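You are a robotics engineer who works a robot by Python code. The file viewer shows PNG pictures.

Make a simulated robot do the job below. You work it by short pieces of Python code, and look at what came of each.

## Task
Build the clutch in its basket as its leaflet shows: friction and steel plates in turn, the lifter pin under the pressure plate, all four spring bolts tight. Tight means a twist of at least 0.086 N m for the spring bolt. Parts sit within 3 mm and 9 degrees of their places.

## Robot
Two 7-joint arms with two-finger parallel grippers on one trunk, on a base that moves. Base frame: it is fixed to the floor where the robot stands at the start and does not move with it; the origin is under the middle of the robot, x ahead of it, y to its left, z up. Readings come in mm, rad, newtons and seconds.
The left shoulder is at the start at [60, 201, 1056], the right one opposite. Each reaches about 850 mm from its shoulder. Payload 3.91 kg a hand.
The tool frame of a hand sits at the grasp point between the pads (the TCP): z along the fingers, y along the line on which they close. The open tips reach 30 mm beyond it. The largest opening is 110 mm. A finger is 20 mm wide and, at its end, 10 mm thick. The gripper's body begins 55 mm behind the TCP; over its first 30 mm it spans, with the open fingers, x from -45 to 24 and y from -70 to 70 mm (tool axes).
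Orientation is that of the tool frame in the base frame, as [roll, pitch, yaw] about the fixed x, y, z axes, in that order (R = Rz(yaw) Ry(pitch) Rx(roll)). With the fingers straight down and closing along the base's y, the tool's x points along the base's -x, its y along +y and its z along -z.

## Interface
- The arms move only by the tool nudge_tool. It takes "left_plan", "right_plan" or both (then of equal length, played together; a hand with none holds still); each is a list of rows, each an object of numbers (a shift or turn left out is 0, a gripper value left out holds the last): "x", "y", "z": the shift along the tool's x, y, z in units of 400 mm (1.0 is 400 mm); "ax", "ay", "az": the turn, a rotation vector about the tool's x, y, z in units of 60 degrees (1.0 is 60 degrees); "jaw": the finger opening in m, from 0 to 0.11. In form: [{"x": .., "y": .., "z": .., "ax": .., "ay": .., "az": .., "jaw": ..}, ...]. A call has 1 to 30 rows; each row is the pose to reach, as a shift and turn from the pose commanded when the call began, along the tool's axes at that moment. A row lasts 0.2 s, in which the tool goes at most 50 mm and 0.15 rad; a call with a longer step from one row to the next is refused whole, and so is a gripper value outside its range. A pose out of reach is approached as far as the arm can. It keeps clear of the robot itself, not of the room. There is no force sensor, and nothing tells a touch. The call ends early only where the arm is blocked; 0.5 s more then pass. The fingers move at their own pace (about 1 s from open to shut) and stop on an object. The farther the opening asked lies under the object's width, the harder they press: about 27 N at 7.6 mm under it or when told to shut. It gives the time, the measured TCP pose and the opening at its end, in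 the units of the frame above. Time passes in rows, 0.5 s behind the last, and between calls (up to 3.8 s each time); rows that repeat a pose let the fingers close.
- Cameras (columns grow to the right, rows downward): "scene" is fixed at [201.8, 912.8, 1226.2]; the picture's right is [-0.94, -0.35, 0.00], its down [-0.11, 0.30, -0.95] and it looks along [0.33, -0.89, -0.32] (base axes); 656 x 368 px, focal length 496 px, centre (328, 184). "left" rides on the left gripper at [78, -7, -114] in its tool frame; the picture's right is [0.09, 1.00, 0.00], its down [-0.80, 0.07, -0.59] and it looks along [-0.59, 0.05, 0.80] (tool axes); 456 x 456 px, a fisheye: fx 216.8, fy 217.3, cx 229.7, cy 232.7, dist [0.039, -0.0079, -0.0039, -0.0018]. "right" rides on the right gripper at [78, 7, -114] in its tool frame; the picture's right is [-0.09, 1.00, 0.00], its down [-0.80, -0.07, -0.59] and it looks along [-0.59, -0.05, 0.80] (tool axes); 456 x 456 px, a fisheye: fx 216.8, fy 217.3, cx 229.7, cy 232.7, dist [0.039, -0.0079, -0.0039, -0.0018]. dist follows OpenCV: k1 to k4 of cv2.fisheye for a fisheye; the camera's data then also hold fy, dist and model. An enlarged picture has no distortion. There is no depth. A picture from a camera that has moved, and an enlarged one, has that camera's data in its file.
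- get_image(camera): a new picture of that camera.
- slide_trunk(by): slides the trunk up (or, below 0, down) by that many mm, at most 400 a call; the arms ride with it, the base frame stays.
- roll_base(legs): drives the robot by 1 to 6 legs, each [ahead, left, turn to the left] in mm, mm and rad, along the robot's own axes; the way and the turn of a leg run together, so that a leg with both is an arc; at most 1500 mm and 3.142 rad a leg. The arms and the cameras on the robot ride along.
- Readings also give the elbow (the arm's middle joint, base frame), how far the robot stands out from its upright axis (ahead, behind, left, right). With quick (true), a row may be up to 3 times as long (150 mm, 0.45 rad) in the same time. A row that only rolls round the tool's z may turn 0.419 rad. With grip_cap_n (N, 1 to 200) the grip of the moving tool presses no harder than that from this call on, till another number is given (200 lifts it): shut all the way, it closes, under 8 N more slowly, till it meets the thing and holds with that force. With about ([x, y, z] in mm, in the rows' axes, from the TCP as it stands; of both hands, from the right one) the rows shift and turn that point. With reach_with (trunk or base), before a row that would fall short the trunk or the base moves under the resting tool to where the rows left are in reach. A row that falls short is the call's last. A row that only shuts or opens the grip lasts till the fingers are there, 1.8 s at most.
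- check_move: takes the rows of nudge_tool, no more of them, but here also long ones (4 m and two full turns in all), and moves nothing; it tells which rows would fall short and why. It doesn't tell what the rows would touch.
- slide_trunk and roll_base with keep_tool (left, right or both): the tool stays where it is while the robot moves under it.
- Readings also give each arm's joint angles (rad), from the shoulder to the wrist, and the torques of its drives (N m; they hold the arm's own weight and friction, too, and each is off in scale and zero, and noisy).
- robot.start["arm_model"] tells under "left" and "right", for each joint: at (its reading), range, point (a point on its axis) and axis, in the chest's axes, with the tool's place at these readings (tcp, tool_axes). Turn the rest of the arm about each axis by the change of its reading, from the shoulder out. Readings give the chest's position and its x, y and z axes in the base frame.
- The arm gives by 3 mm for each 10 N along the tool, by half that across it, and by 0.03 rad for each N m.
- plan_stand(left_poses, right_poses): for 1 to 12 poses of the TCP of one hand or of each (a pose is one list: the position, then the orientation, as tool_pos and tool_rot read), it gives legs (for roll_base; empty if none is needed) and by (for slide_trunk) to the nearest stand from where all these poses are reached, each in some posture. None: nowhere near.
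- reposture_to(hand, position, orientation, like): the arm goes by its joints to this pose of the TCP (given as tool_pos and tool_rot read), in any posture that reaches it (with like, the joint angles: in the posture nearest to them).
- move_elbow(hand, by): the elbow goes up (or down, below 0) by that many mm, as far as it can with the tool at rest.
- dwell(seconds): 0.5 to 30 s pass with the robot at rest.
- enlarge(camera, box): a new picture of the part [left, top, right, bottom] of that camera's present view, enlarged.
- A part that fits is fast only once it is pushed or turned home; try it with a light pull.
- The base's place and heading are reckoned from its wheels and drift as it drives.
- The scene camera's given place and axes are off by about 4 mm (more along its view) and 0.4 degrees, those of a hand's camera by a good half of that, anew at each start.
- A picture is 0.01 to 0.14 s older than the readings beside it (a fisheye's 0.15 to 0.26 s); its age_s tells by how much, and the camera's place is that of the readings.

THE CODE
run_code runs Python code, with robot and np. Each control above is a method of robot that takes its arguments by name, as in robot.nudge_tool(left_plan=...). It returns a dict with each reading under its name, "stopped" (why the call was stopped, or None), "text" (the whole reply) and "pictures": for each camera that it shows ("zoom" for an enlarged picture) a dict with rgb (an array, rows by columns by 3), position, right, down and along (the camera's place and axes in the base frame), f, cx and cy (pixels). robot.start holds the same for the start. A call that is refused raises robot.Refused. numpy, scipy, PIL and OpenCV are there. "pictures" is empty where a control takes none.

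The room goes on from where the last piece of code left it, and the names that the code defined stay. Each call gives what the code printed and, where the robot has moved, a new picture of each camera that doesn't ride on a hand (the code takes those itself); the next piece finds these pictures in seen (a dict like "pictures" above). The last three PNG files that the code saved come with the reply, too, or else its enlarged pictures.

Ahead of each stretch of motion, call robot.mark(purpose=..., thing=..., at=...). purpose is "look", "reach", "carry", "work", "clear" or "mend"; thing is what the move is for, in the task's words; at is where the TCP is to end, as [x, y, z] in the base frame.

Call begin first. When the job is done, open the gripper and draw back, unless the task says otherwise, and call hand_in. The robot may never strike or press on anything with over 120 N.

Request:
begin()

```text
The code runs in /workdir/runs/start0.
time_s: 0.0
left_tool_pos: [336.2, 389.0, 1114.9]
left_tool_rot: [3.142, -0.002, 3.141]
left_grip_width: 109.6
left_joint angles: [0.283, -0.07, -0.014, 1.721, -0.34, 1.395, -0.251]
left_joint torques: [-2.52, -4.52, 2.68, -5.08, -0.08, 0.14, -0.1]
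left_elbow: [39.1, 312.3, 1370.7]
right_tool_pos: [377.4, -8.0, 1144.7]
right_tool_rot: [3.142, 0.0, 3.141]
right_grip_width: 110.0
right_joint angles: [-0.361, 0.429, 0.511, 1.513, -0.431, 1.534, 0.939]
right_joint torques: [-5.08, -9.87, 3.36, -6.2, 0.1, 0.16, -0.13]
right_elbow: [189.6, -259.2, 1361.9]
trunk travel left (down, up): [-500.0, 90.0]
robot x, y, heading: [-2.5, 1.1, -0.004]
stands out: [430.0, 287.0, 458.0, 334.0]
chest position: [0.9, 1.0, 1055.0]
chest axes: [[1.0, 0.0, -0.0012], [0.0, 1.0, -0.0007], [0.0012, 0.0007, 1.0]]
at 0 s; pictures: scene
```

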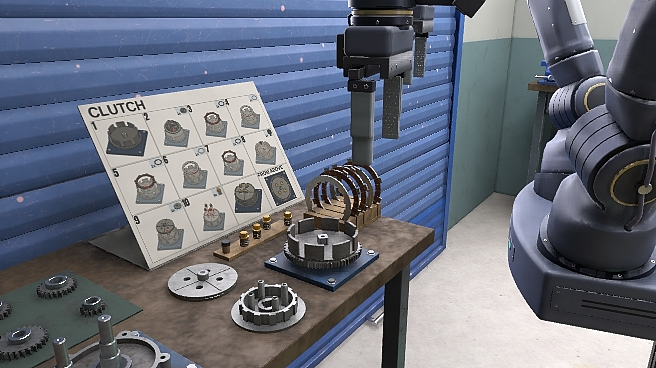

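```python
from PIL import Image
import json
print(robot.start.keys())
def save(p,name):
    Image.fromarray(p['rgb']).save(name)
r=robot.enlarge(camera='scene',box=[70,70,320,280])
print(r['text'])
z=r['pictures']['zoom']; print(z['rgb'].shape,{k:v for k,v in z.items() if k!='rgb'})
save(z,'a.png')
L0=robot.get_image(camera='left')['pictures']['left']; save(L0,'b.png')
R0=robot.get_image(camera='right')['pictures']['right']; save(R0,'c.png')
print({k:v for k,v in L0.items() if k!='rgb'})
print({k:v for k,v in R0.items() if k!='rgb'})
print(robot.start['arm_model'])
```

```text
dict_keys(['stopped', 'text', 'time_s', 'left_tool_pos', 'left_tool_rot', 'left_grip_width', 'left_joint angles', 'left_joint torques', 'left_elbow', 'right_tool_pos', 'right_tool_rot', 'right_grip_width', 'right_joint angles', 'right_joint torques', 'right_elbow', 'trunk travel left (down, up)', 'robot x, y, heading', 'stands out', 'chest position', 'chest axes', 'pictures', 'arm_model'])
1.75 times; it has an f, cx and cy of its own
(368, 656, 3) {'position': array([ 201.8,  912.8, 1226.2]), 'right': array([-0.9362, -0.3515,  0.    ]), 'down': array([-0.1112,  0.2962, -0.9486]), 'along': array([ 0.3334, -0.8881, -0.3164]), 'f': 869.6, 'cx': 561.1, 'cy': 199.8, 'age_s': 0.02}
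{'position': array([ 259.4,  381.2, 1227.5]), 'right': array([-0.0907,  0.9959, -0.0014]), 'down': array([0.8012, 0.0738, 0.5938]), 'along': array([ 0.5914,  0.0527, -0.8047]), 'f': 216.8, 'cx': 229.7, 'cy': 232.7, 'fy': 217.3, 'dist': array([ 0.039 , -0.0079, -0.0039, -0.0018]), 'model': 'fisheye', 'age_s': 0.214}
{'position': array([ 300.1,   -1.6, 1259.3]), 'right': array([0.0899, 0.9959, 0.0014]), 'down': array([ 0.8012, -0.073 ,  0.5939]), 'along': array([ 0.5917, -0.0523, -0.8045]), 'f': 216.8, 'cx': 229.7, 'cy': 232.7, 'fy': 217.3, 'dist': array([ 0.039 , -0.0079, -0.0039, -0.0018]), 'model': 'fisheye', 'age_s': 0.221}
{'left': {'at': [0.28222, -0.07016, -0.01361, 1.72177, -0.34051, 1.39434, -0.25168], 'range': [[-2.25147, 2.25147], [-1.46608, 2.05949], [-2.56563, 2.56563], [0.03491, 2.6529], [-2.86234, 2.86234], [-2.00713, 2.00713], [-3.00197, 3.00197]], 'point': [[58.9, 145.6, -150.8], [58.7, 200.7, 0.4], [51.7, 233.4, 96.2], [35.5, 309.9, 319.5], [130.7, 334.3, 302.1], [333.1, 386.4, 265.2], [333.2, 386.4, 195.2]], 'axis': [[-0.0012, 0.3422, 0.9396], [-0.2781, 0.9024, -0.3291], [0.0686, -0.323, -0.9439], [-0.291, 0.8985, -0.3286], [-0.9537, -0.2453, 0.1739], [-0.249, 0.9685, 0.0003], [-0.0014, -0.0007, 1.0]], 'slides': [False, False, False, False, False, False, False], 'tcp': [333.4, 386.5, 60.2], 'tool_axes': [[-1.0, 0.0001, -0.0014], [0.0001, 1.0, 0.0007], [0.0014, 0.0007, -1.0]]}, 'right': {'at': [-0.36059, 0.42865, 0.51173, 1.51285, -0.43057, 1.53484, 0.93934], 'range': [[-2.25147, 2.25147], [-1.46608, 2.05949], [-2.56563, 2.56563], [0.03491, 2.6529], [-2.86234, 2.86234], [-2.00713, 2.00713], [-3.00197, 3.00197]], 'point': [[58.9, -146.9, -151.0], [58.7, -202.1, 0.2], [98.0, -219.9, 91.9], [189.7, -261.2, 306.1], [248.7, -180.7, 302.7], [374.1, -9.7, 295.6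], [374.2, -9.6, 225.6]], 'axis': [[0.0012, 0.3436, -0.9391], [-0.3532, 0.8787, 0.321], [0.3878, -0.1748, 0.9051], [-0.7249, 0.5487, 0.4165], [0.5909, 0.8061, -0.0336], [-0.8066, 0.5912, -0.0007], [0.002, 0.0015, -1.0]], 'slides': [False, False, False, False, False, False, False], 'tcp': [374.5, -9.4, 90.6], 'tool_axes': [[-1.0, 0.001, -0.002], [0.001, 1.0, 0.0015], [0.002, 0.0015, -1.0]]}}
at 0 s; pictures: a.png, b.png, c.png
```

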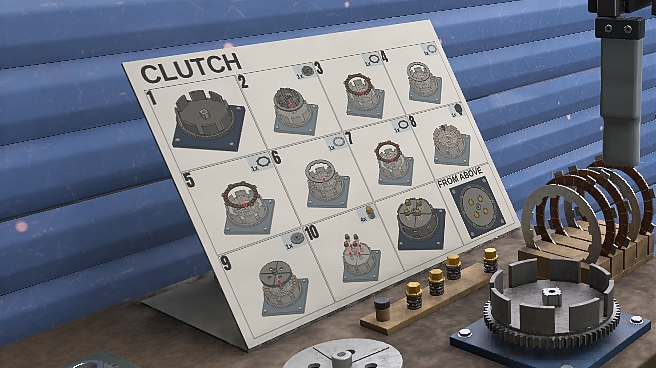

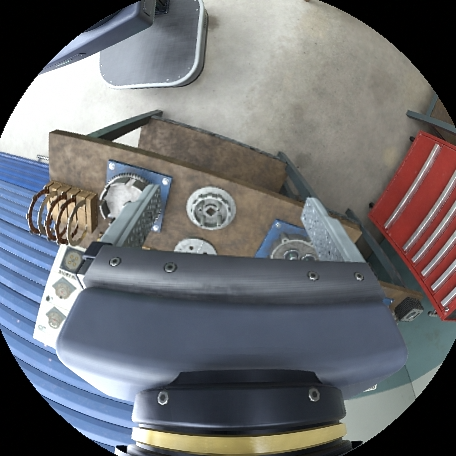

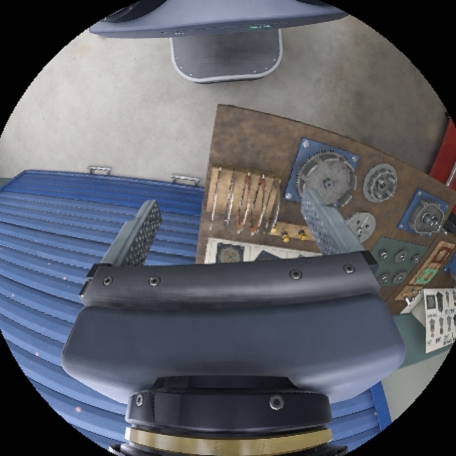

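```python
def zoom(cam,box,name=None,scale=None):
    r=robot.enlarge(camera=cam,box=[int(round(b)) for b in box])
    z=r['pictures']['zoom']
    if name:
        im=Image.fromarray(z['rgb'])
        if scale: im=im.resize((int(im.width*scale),int(im.height*scale)),Image.LANCZOS)
        im.save(name)
    return z
zoom('scene',[90,95,200,165],'a.png',1.8)
zoom('scene',[185,85,285,150],'b.png',1.8)
zoom('scene',[105,150,215,215],'c.png',1.8)
```

```text
at 0 s; pictures: a.png, b.png, c.png
```

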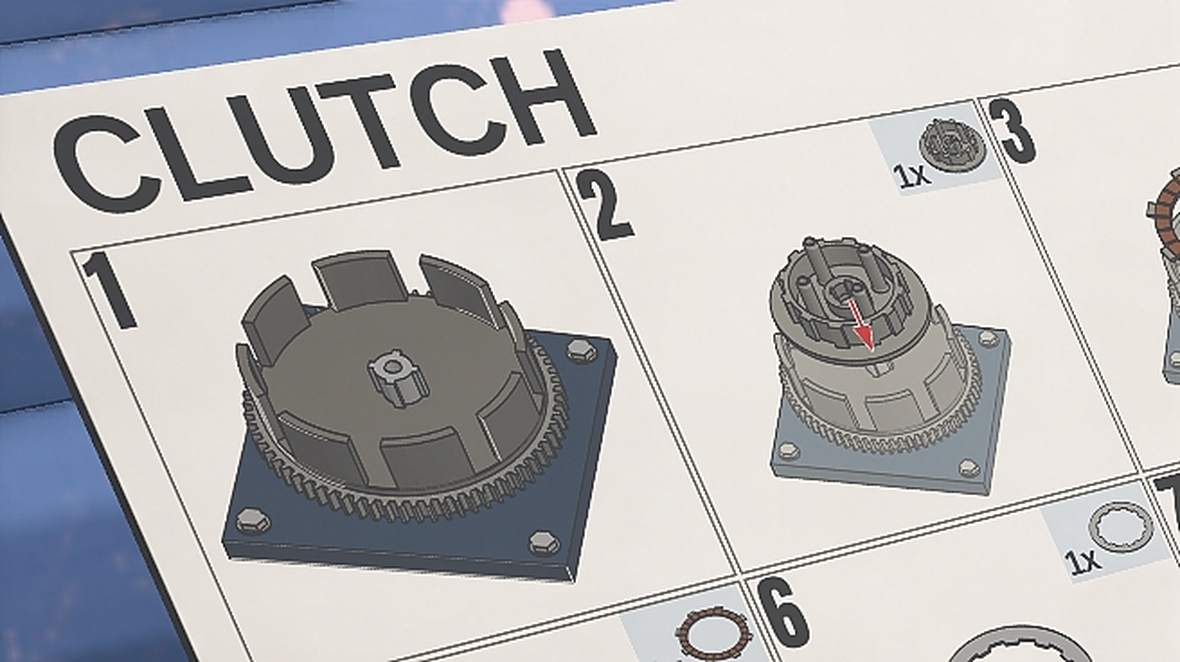

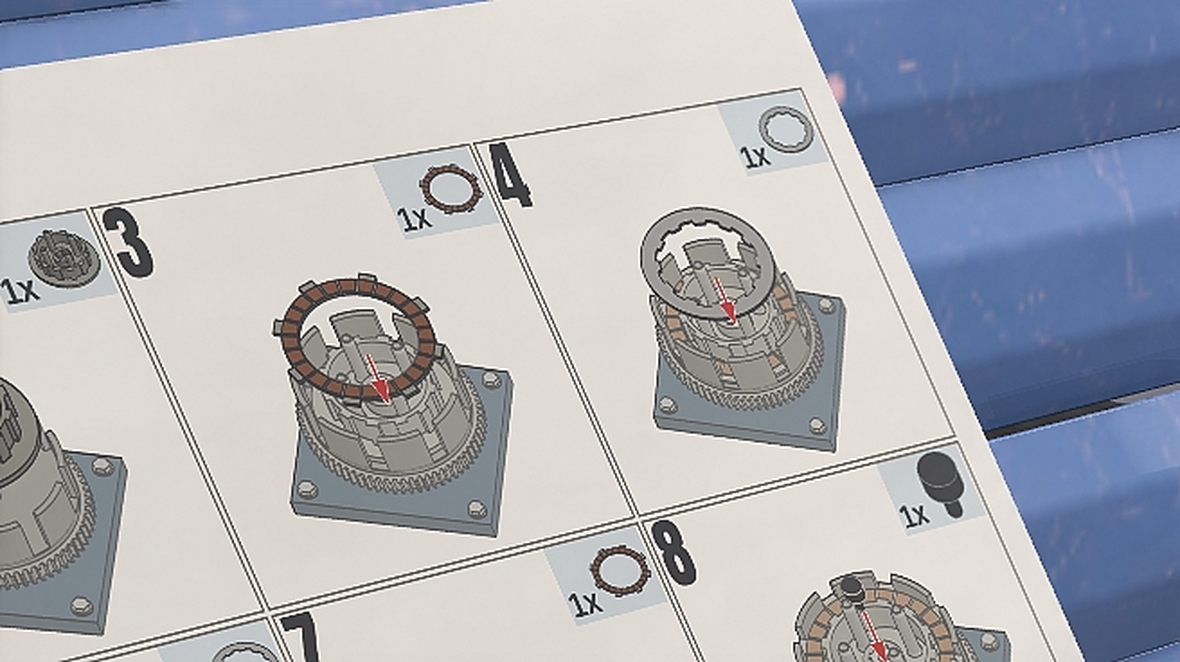

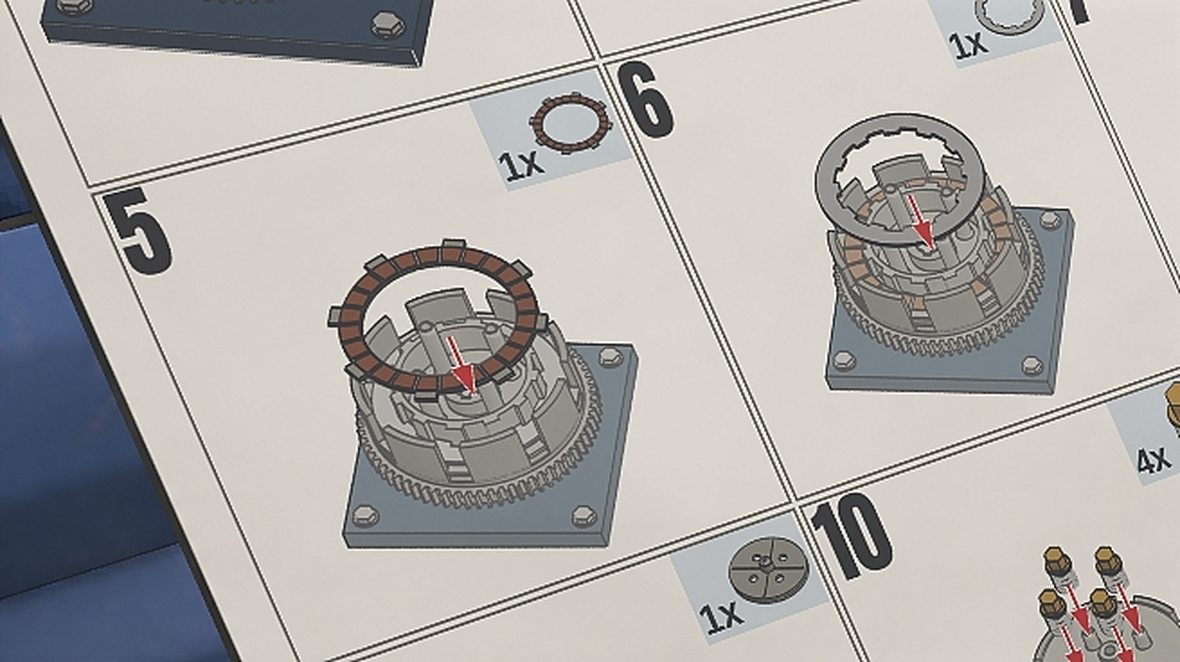

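```python
zoom('scene',[200,125,300,187],'a.png',1.8)
zoom('scene',[130,190,240,260],'b.png',1.8)
zoom('scene',[215,160,315,225],'c.png',1.8)
```

```text
at 0 s; pictures: a.png, b.png, c.png
```

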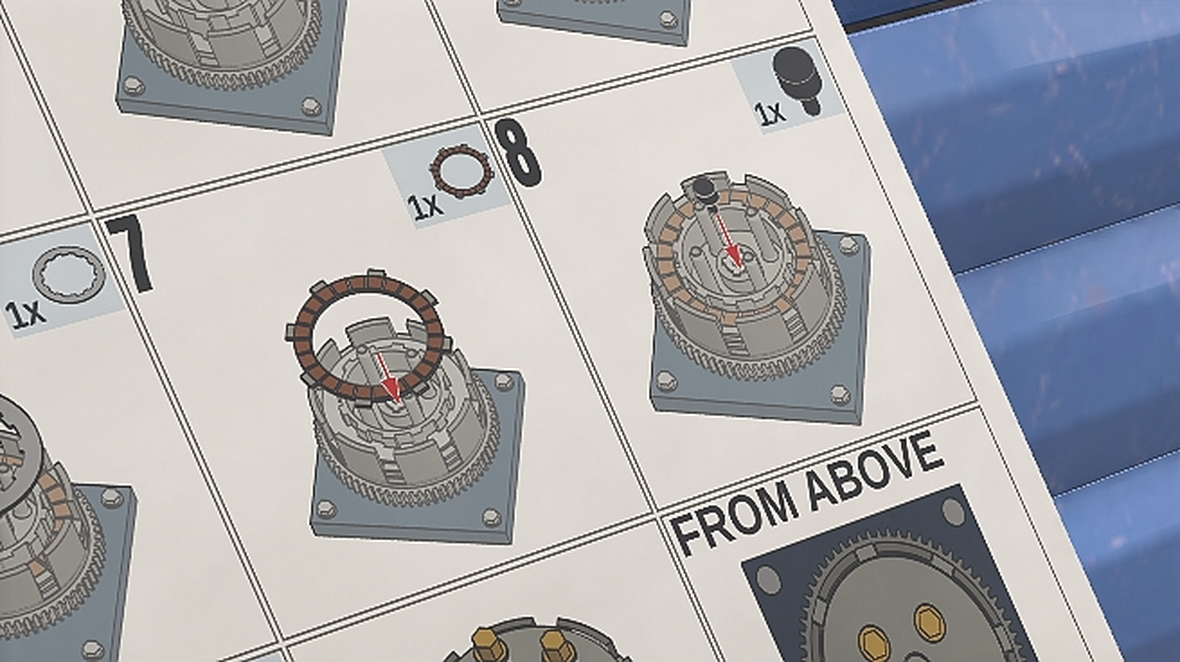

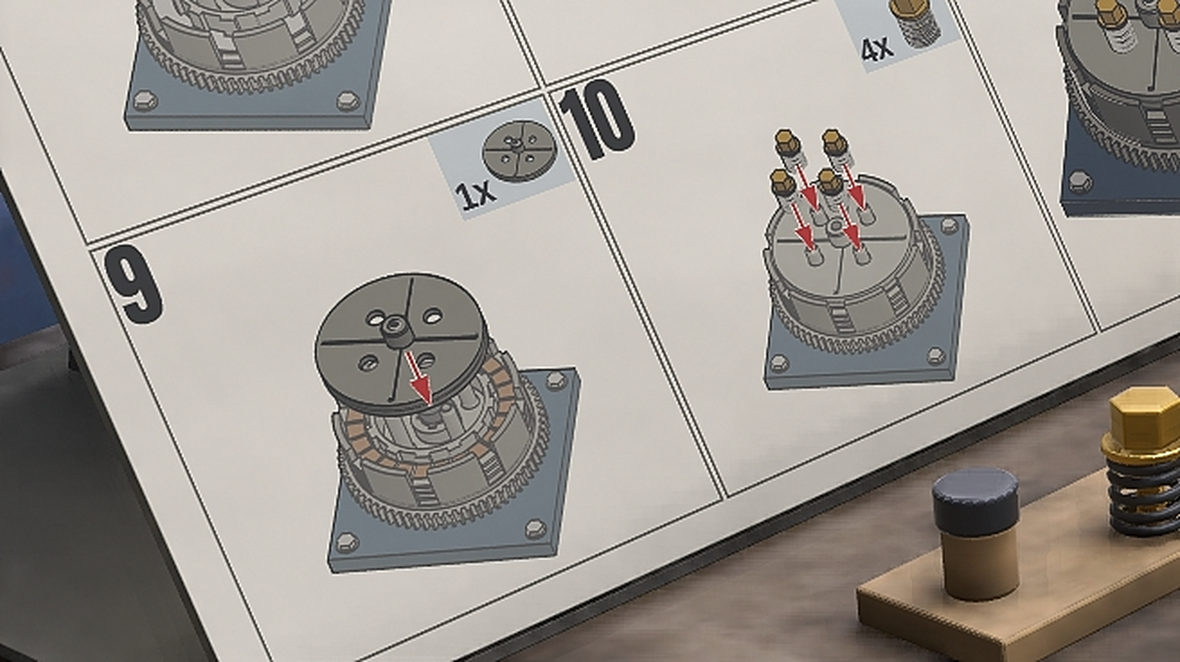

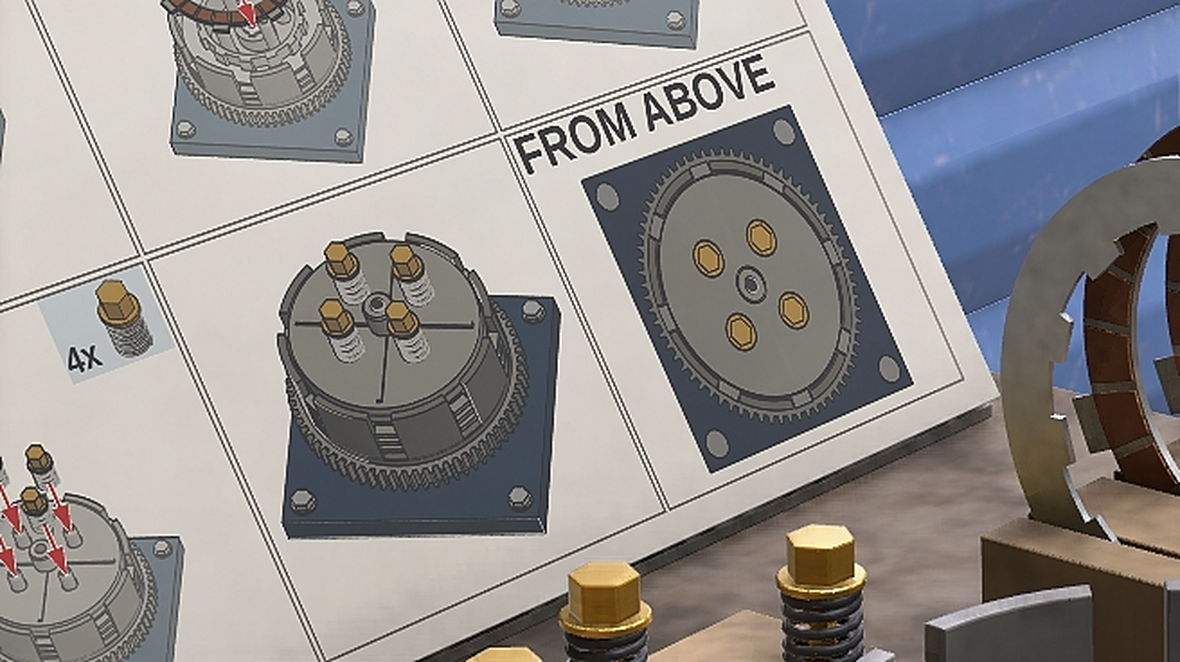

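```python
zb=zoom('scene',[260,205,390,295],'a.png',1.8)
zr=zoom('scene',[285,155,400,235],'b.png',1.8)
zh=zoom('scene',[160,250,315,340],'c.png',1.8)
```

```text
at 0 s; pictures: a.png, b.png, c.png
```

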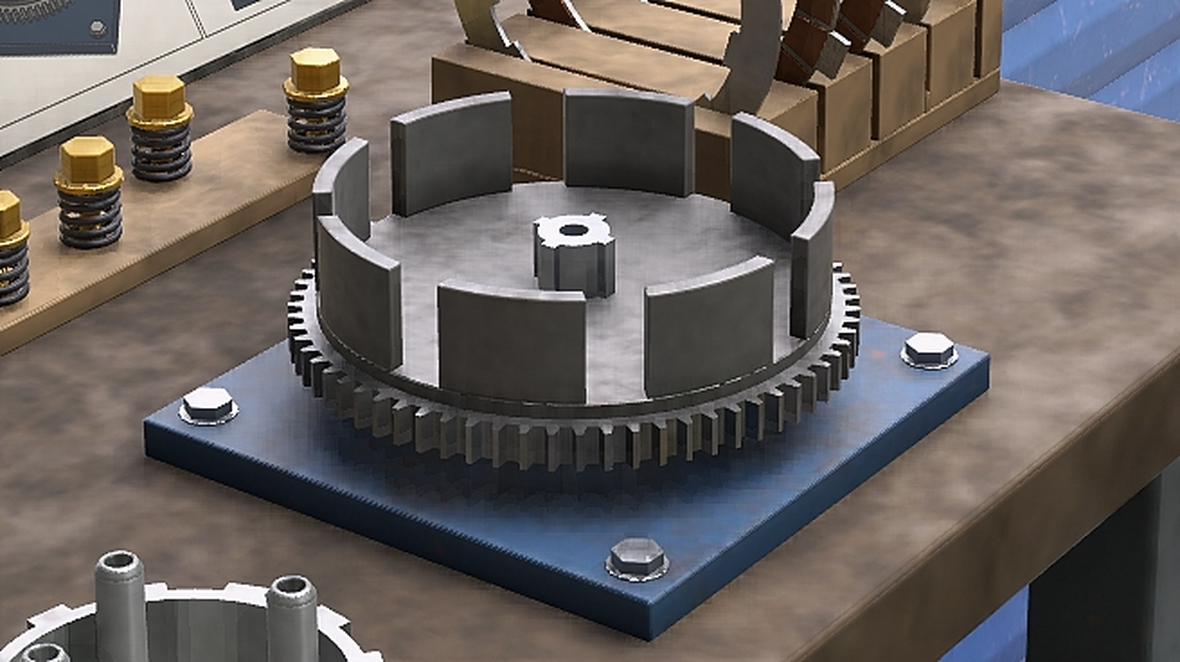

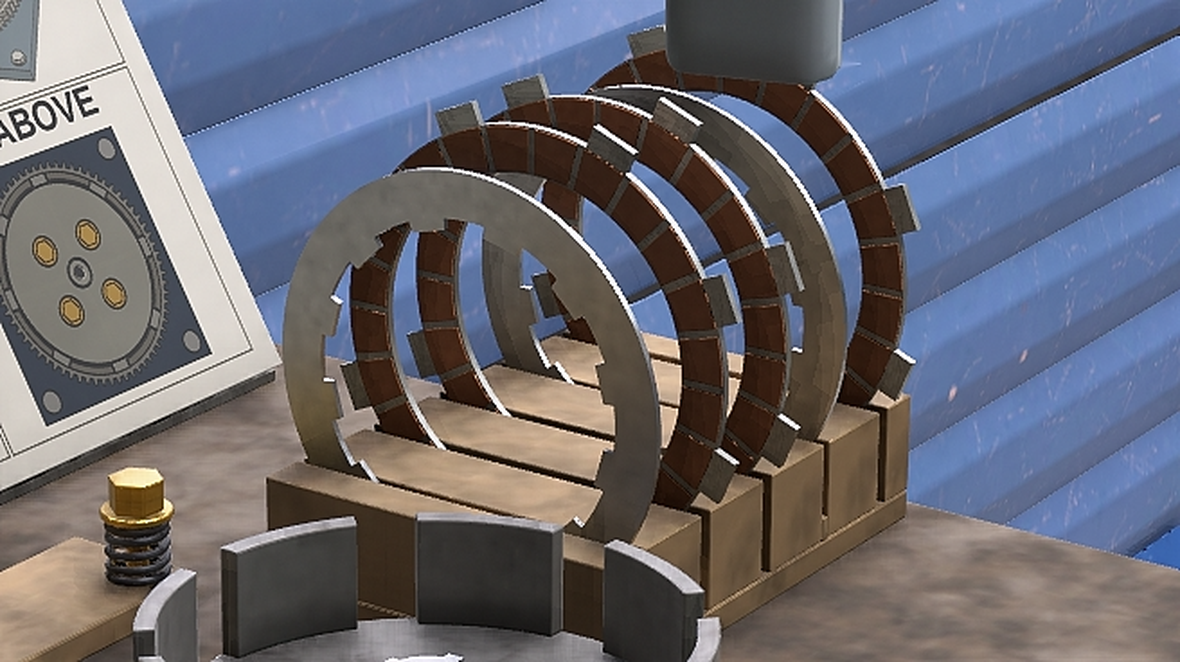

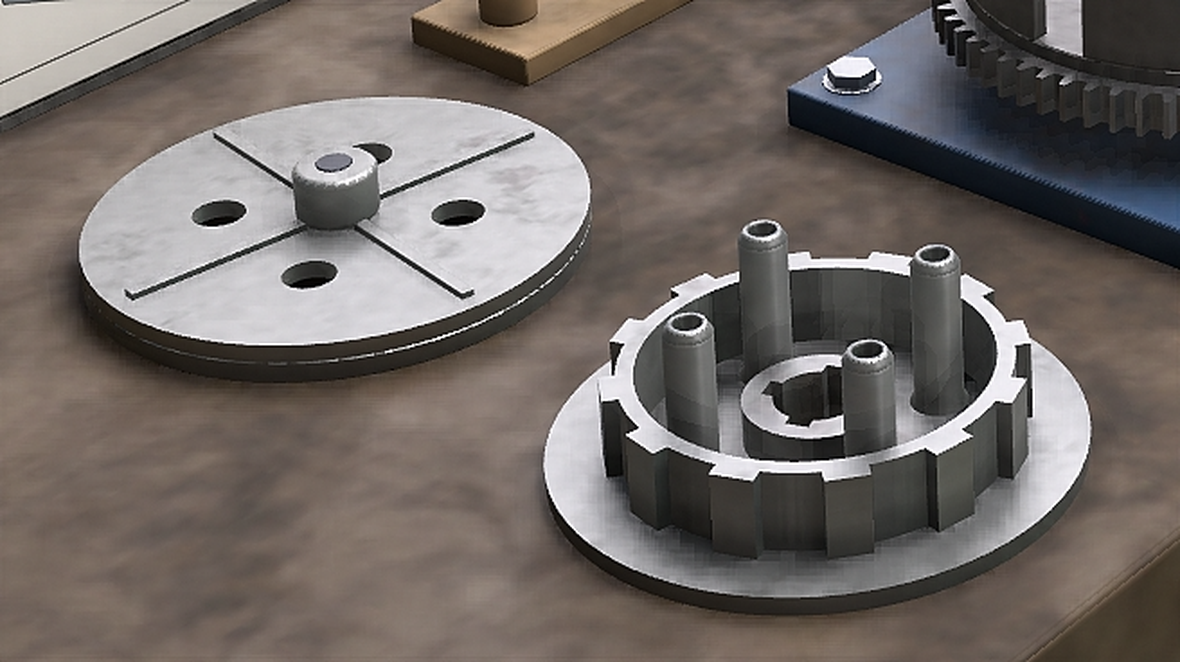

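```python
zR1=zoom('right',[280,130,370,220],'a.png',2)
zR2=zoom('right',[200,155,300,255],'b.png',2)
zL1=zoom('left',[175,172,250,247],'c.png',2)
for z in (zR1,zR2,zL1): print(z['rgb'].shape,{k:v for k,v in z.items() if k!='rgb'})
```

```text
(456, 456, 3) {'position': array([ 300.1,   -1.6, 1259.3]), 'right': array([0.0899, 0.9959, 0.0014]), 'down': array([ 0.8012, -0.073 ,  0.5939]), 'along': array([ 0.5917, -0.0523, -0.8045]), 'f': 796.8, 'cx': -188.2, 'cy': 486.7, 'age_s': 0.221}
(456, 456, 3) {'position': array([ 300.1,   -1.6, 1259.3]), 'right': array([0.0899, 0.9959, 0.0014]), 'down': array([ 0.8012, -0.073 ,  0.5939]), 'along': array([ 0.5917, -0.0523, -0.8045]), 'f': 927.1, 'cx': 132.7, 'cy': 356.9, 'age_s': 0.221}
(456, 456, 3) {'position': array([ 259.4,  381.2, 1227.5]), 'right': array([-0.0907,  0.9959, -0.0014]), 'down': array([0.8012, 0.0738, 0.5938]), 'along': array([ 0.5914,  0.0527, -0.8047]), 'f': 1268.2, 'cx': 333.9, 'cy': 370.1, 'age_s': 0.214}
at 0 s; pictures: a.png, b.png, c.png
```

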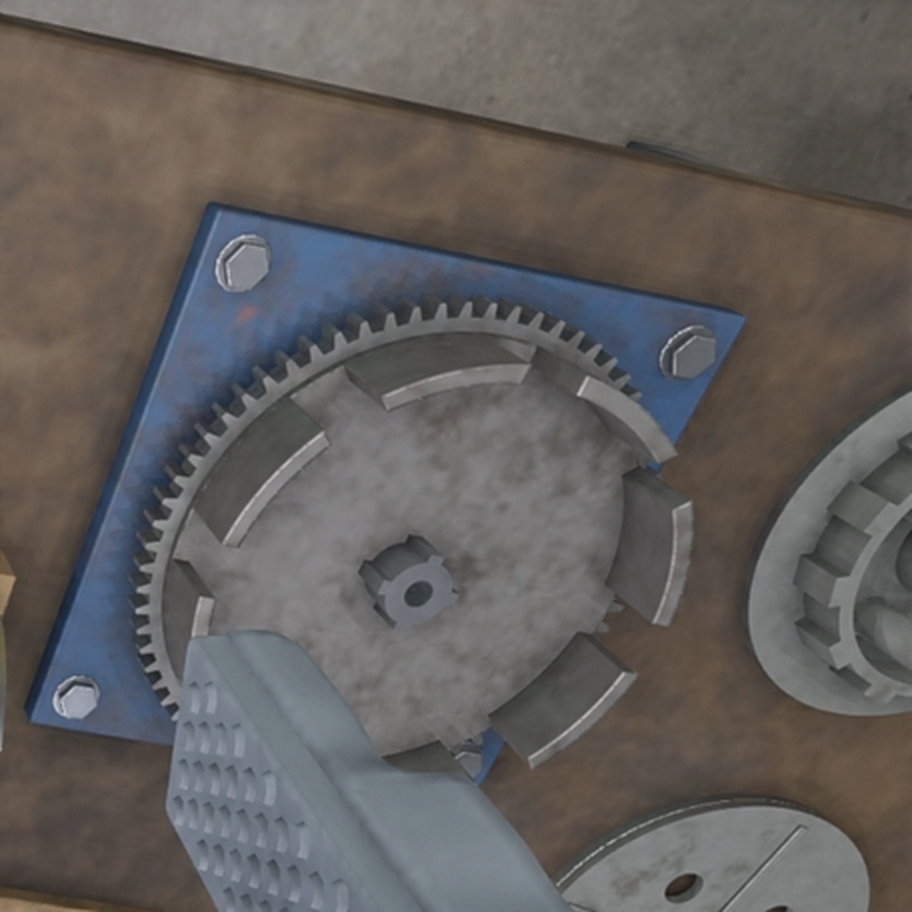

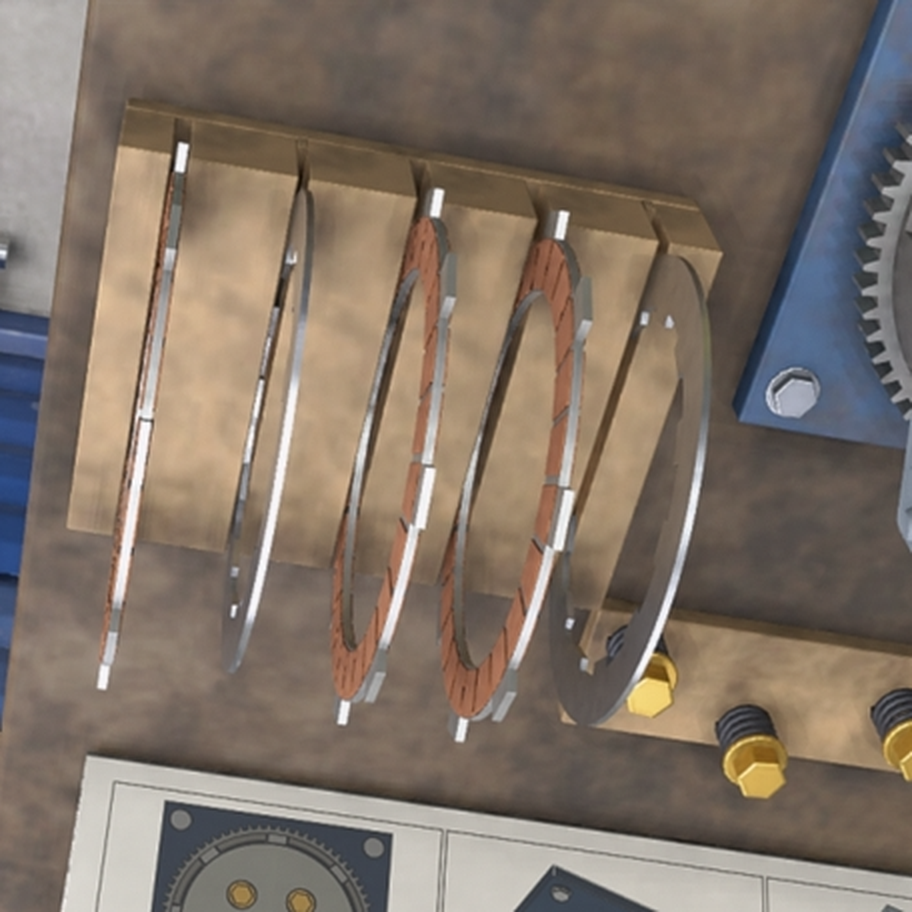

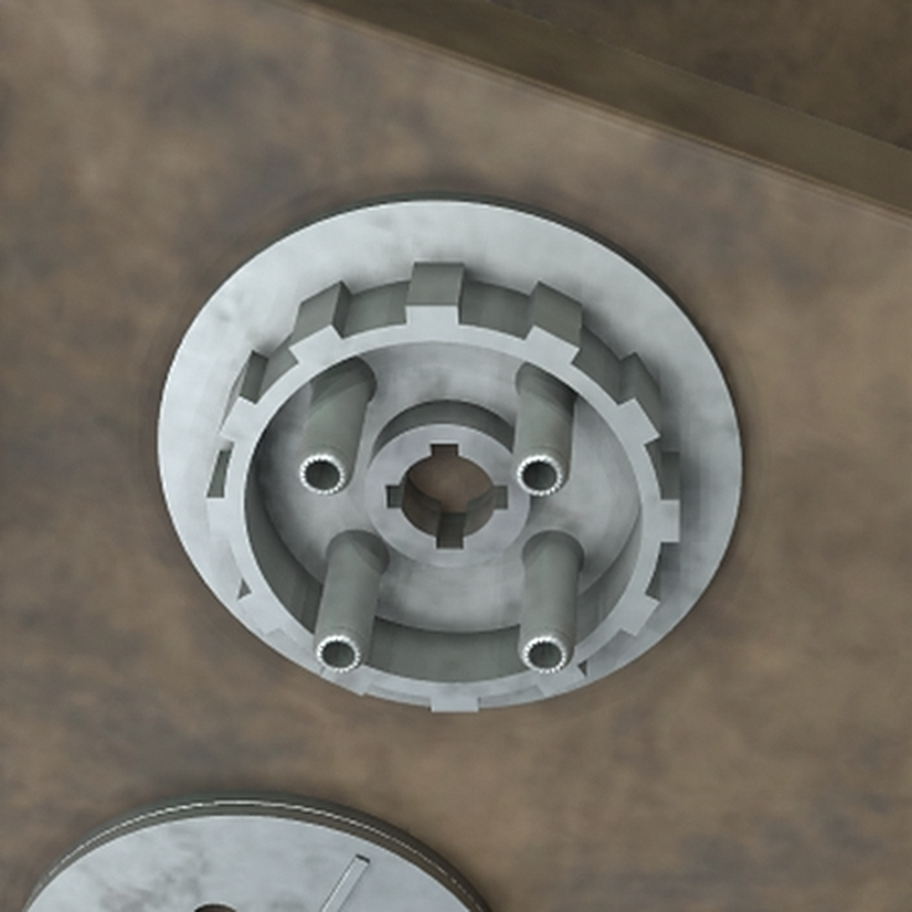

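```python
import cv2
from scipy.spatial.transform import Rotation as Rot
from scipy.optimize import least_squares
np.set_printoptions(precision=2,suppress=True,linewidth=160)
def camR(c):
    M=np.array([c['right'],c['down'],c['along']],float).T
    U,S,Vt=np.linalg.svd(M); return U@Vt
def ray(c,u,v,s=1):
    u/=s; v/=s
    d=np.array([(u-c['cx'])/c['f'],(v-c['cy'])/c.get('fy',c['f']),1.0])
    if c.get('model')=='fisheye':
        p=cv2.fisheye.undistortPoints(np.array([[[u,v]]],float),np.array([[c['f'],0,c['cx']],[0,c['fy'],c['cy']],[0,0,1]]),np.array(c['dist']))
        d=np.array([p[0,0,0],p[0,0,1],1])
    d=camR(c)@d
    return np.array(c['position'],float),d/np.linalg.norm(d)
def proj(c,P,s=1):
    P=np.atleast_2d(P).astype(float)
    q=(P-c['position'])@camR(c)
    if c.get('model')=='fisheye':
        r=np.hypot(q[:,0],q[:,1]); th=np.arctan2(r,q[:,2]); k=c['dist']
        td=th*(1+k[0]*th**2+k[1]*th**4+k[2]*th**6+k[3]*th**8)
        return s*np.c_[c['cx']+c['f']*td*q[:,0]/r,c['cy']+c['fy']*td*q[:,1]/r]
    return s*np.c_[c['cx']+c['f']*q[:,0]/q[:,2],c['cy']+c['f']*q[:,1]/q[:,2]]
def tri(*rs):
    A=np.zeros((3,3));b=np.zeros(3)
    for o,d in rs:
        M=np.eye(3)-np.outer(d,d);A+=M;b+=M@o
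    P=np.linalg.solve(A,b)
    return P,[round(float(np.linalg.norm(np.cross(P-o,d))),2) for o,d in rs]
def onz(c,u,v,z,s=1):
    o,d=ray(c,u,v,s); return o+d*(z-o[2])/d[2]
print('shaft',tri(ray(zb,573,230,1.8),ray(zR1,419,593,2)))
print('corner',tri(ray(zb,651,602,1.8),ray(zR1,746,318,2)))
print('corner',tri(ray(zb,990,354,1.8),ray(zR1,210,203,2)))
print('bolt',tri(ray(zb,637,549,1.8),ray(zR1,695,355,2)))
print('bolt',tri(ray(zb,930,343,1.8),ray(zR1,247,266,2)))
print('bolt',tri(ray(zb,208,399,1.8),ray(zR1,468,762,2)))
for a,b in [((763,230),(338,652)),((936,254),(321,473)),((868,349),(540,474)),((689,322),(546,652))]:
    print('post',tri(ray(zh,*a,1.8),ray(zL1,*b,2)))
print('bolt4',tri(ray(zr,136,476,1.8),ray(zR2,651,697,2)))
zL2=zoom('left',[90,160,180,250],'a.png',2)
zR3=zoom('right',[350,150,410,210],'b.png',2)
zR4=zoom('right',[335,200,385,250],'c.png',2)
```

```text
shaft (array([483.14, 187.88, 872.17]), [0.7, 0.7])
corner (array([432.63, 275.13, 832.37]), [0.06, 0.06])
corner (array([394.82, 135.8 , 831.33]), [1.59, 1.59])
bolt (array([439.98, 262.48, 836.58]), [0.4, 0.4])
bolt (array([408.21, 144.99, 836.46]), [0.7, 0.7])
bolt (array([556.91, 231.54, 835.92]), [0.98, 0.98])
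post (array([517.22, 346.09, 861.4 ]), [2.09, 2.09])
post (array([480.91, 342.82, 861.73]), [2.05, 2.05])
post (array([477.65, 379.21, 861.94]), [2.06, 2.06])
post (array([513.65, 382.44, 861.77]), [2.11, 2.11])
bolt4 (array([601.25,  75.93, 857.12]), [1.27, 1.27])
at 0 s; pictures: a.png, b.png, c.png
```

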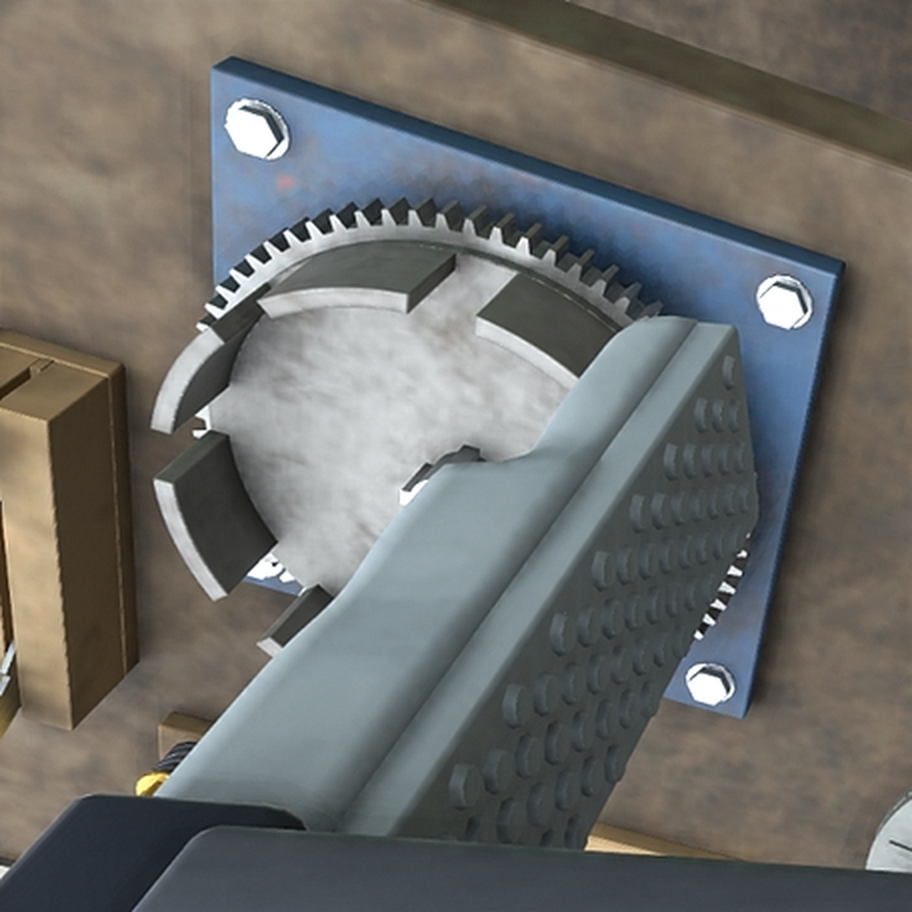

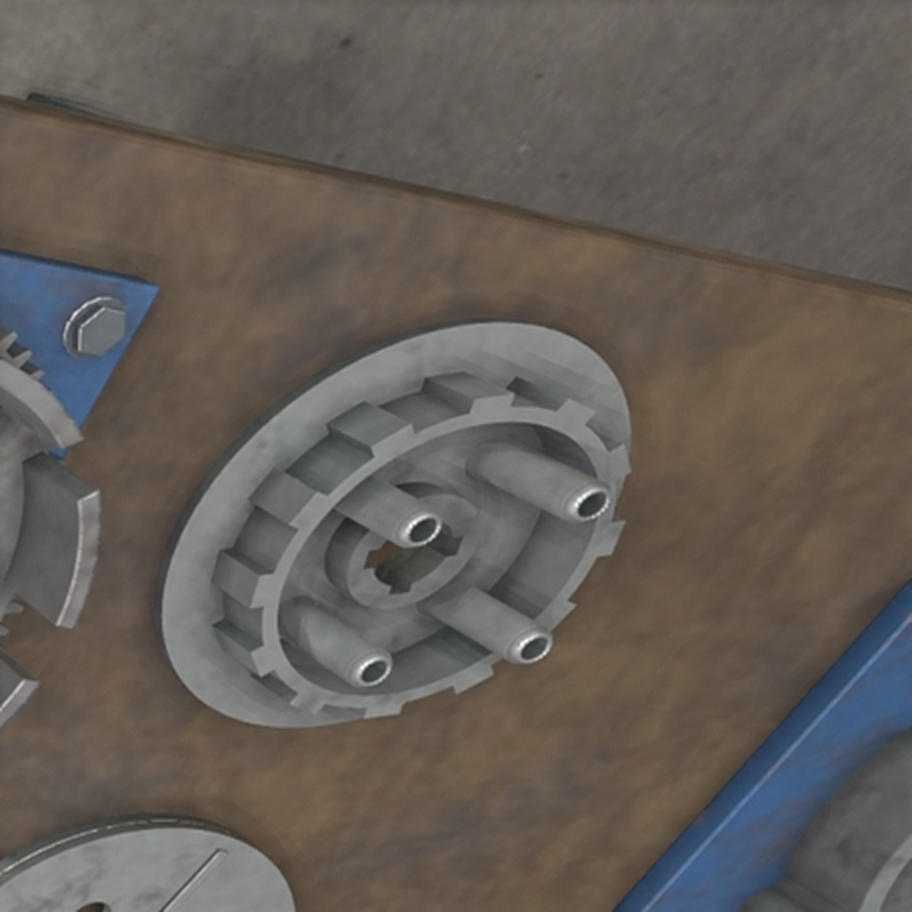

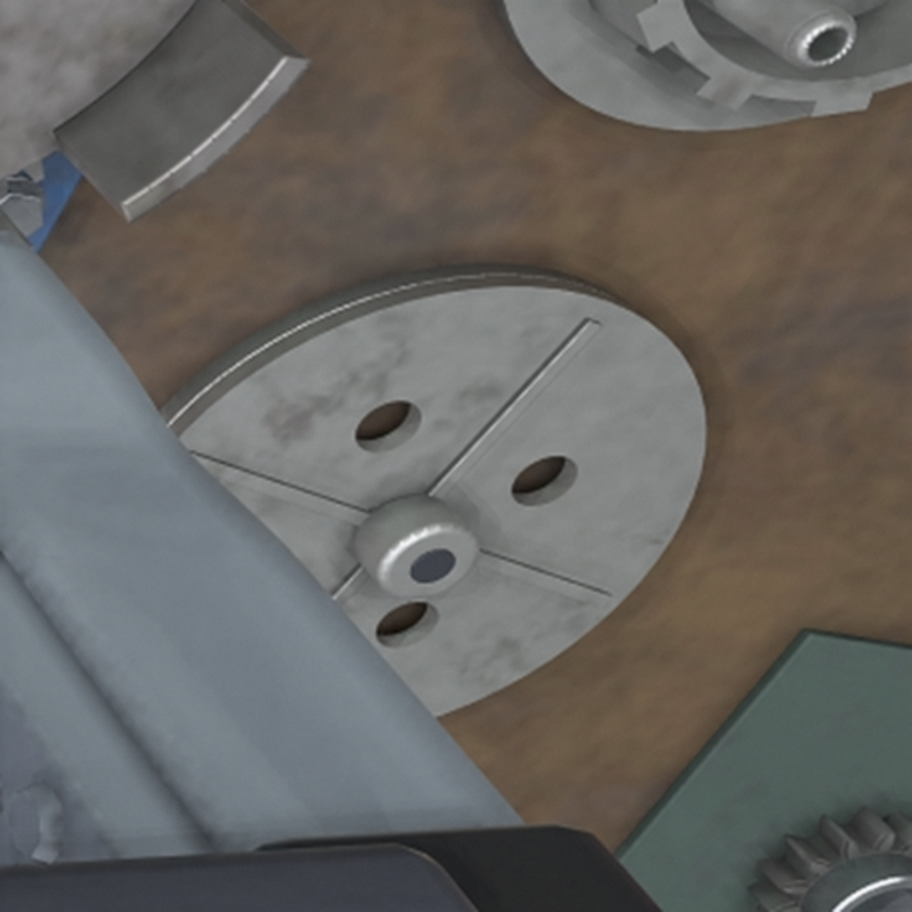

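```python
zf=zoom('scene',[300,20,470,175],'a.png',1.8)
zbo=zoom('scene',[205,203,305,265],'b.png',1.8)
zb2=zoom('scene',[268,212,378,273],'c.png',1.8)
S0=robot.get_image(camera='scene')['pictures']['scene']
```

```text
at 0 s; pictures: a.png, b.png, c.png
```

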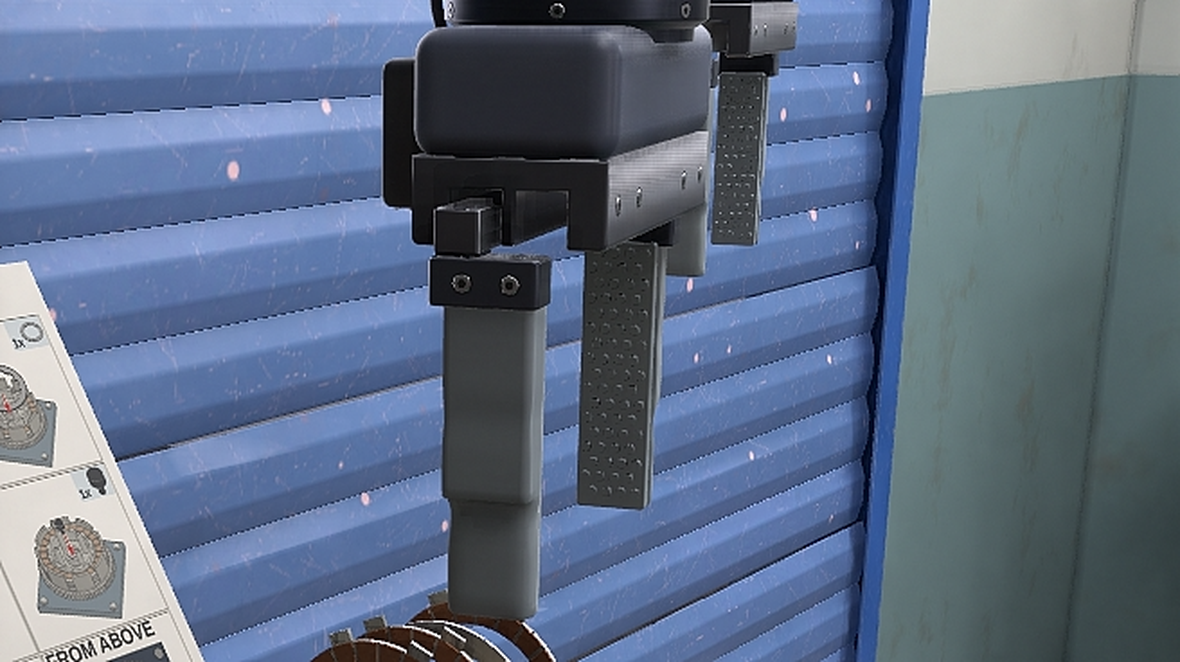

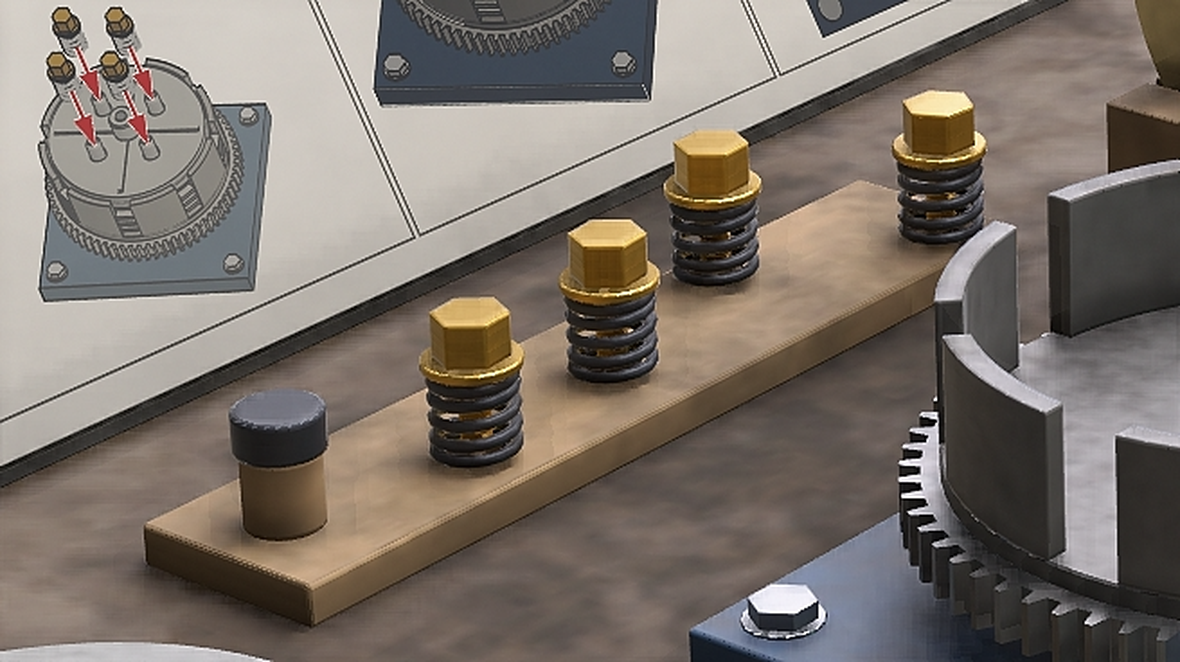

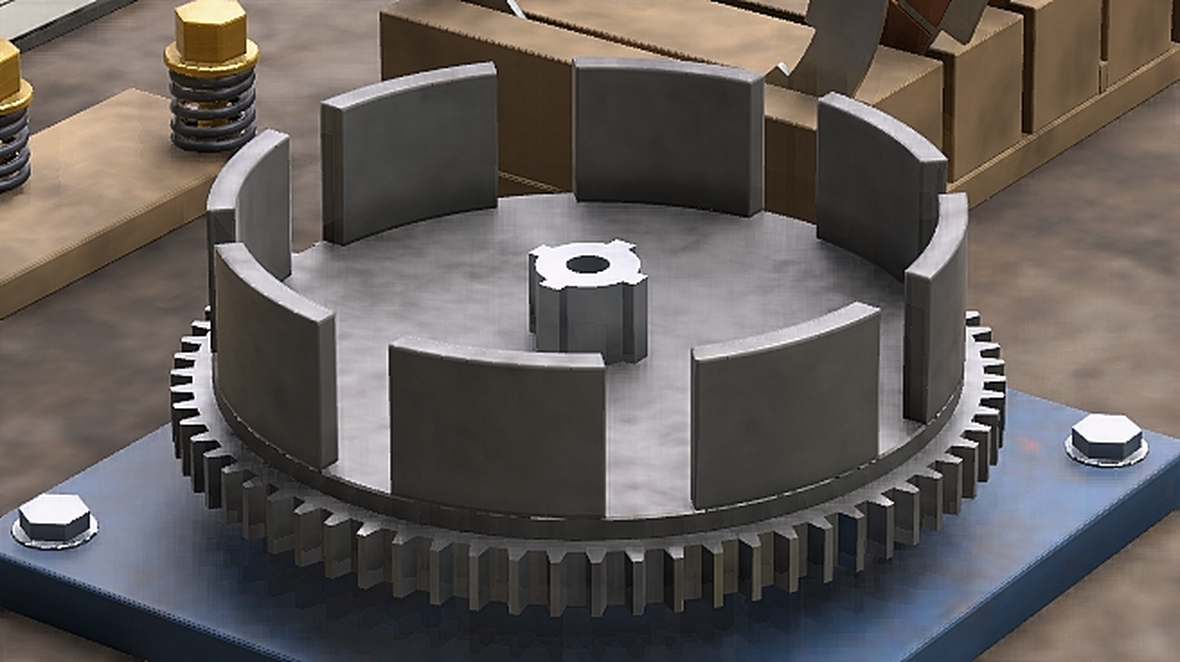

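```python
zLf=zoom('left',[90,130,370,330],'a.png',2)
zRf=zoom('right',[90,130,370,330],'b.png',2)
zr2=zoom('scene',[292,158,402,220],'c.png',1.8)
for z in (zLf,zRf): print({k:v for k,v in z.items() if k in('f','cx','cy')})
```

```text
{'f': 282.9, 'cx': 227.1, 'cy': 232.9}
{'f': 282.9, 'cx': 227.1, 'cy': 232.9}
at 0 s; pictures: a.png, b.png, c.png
```

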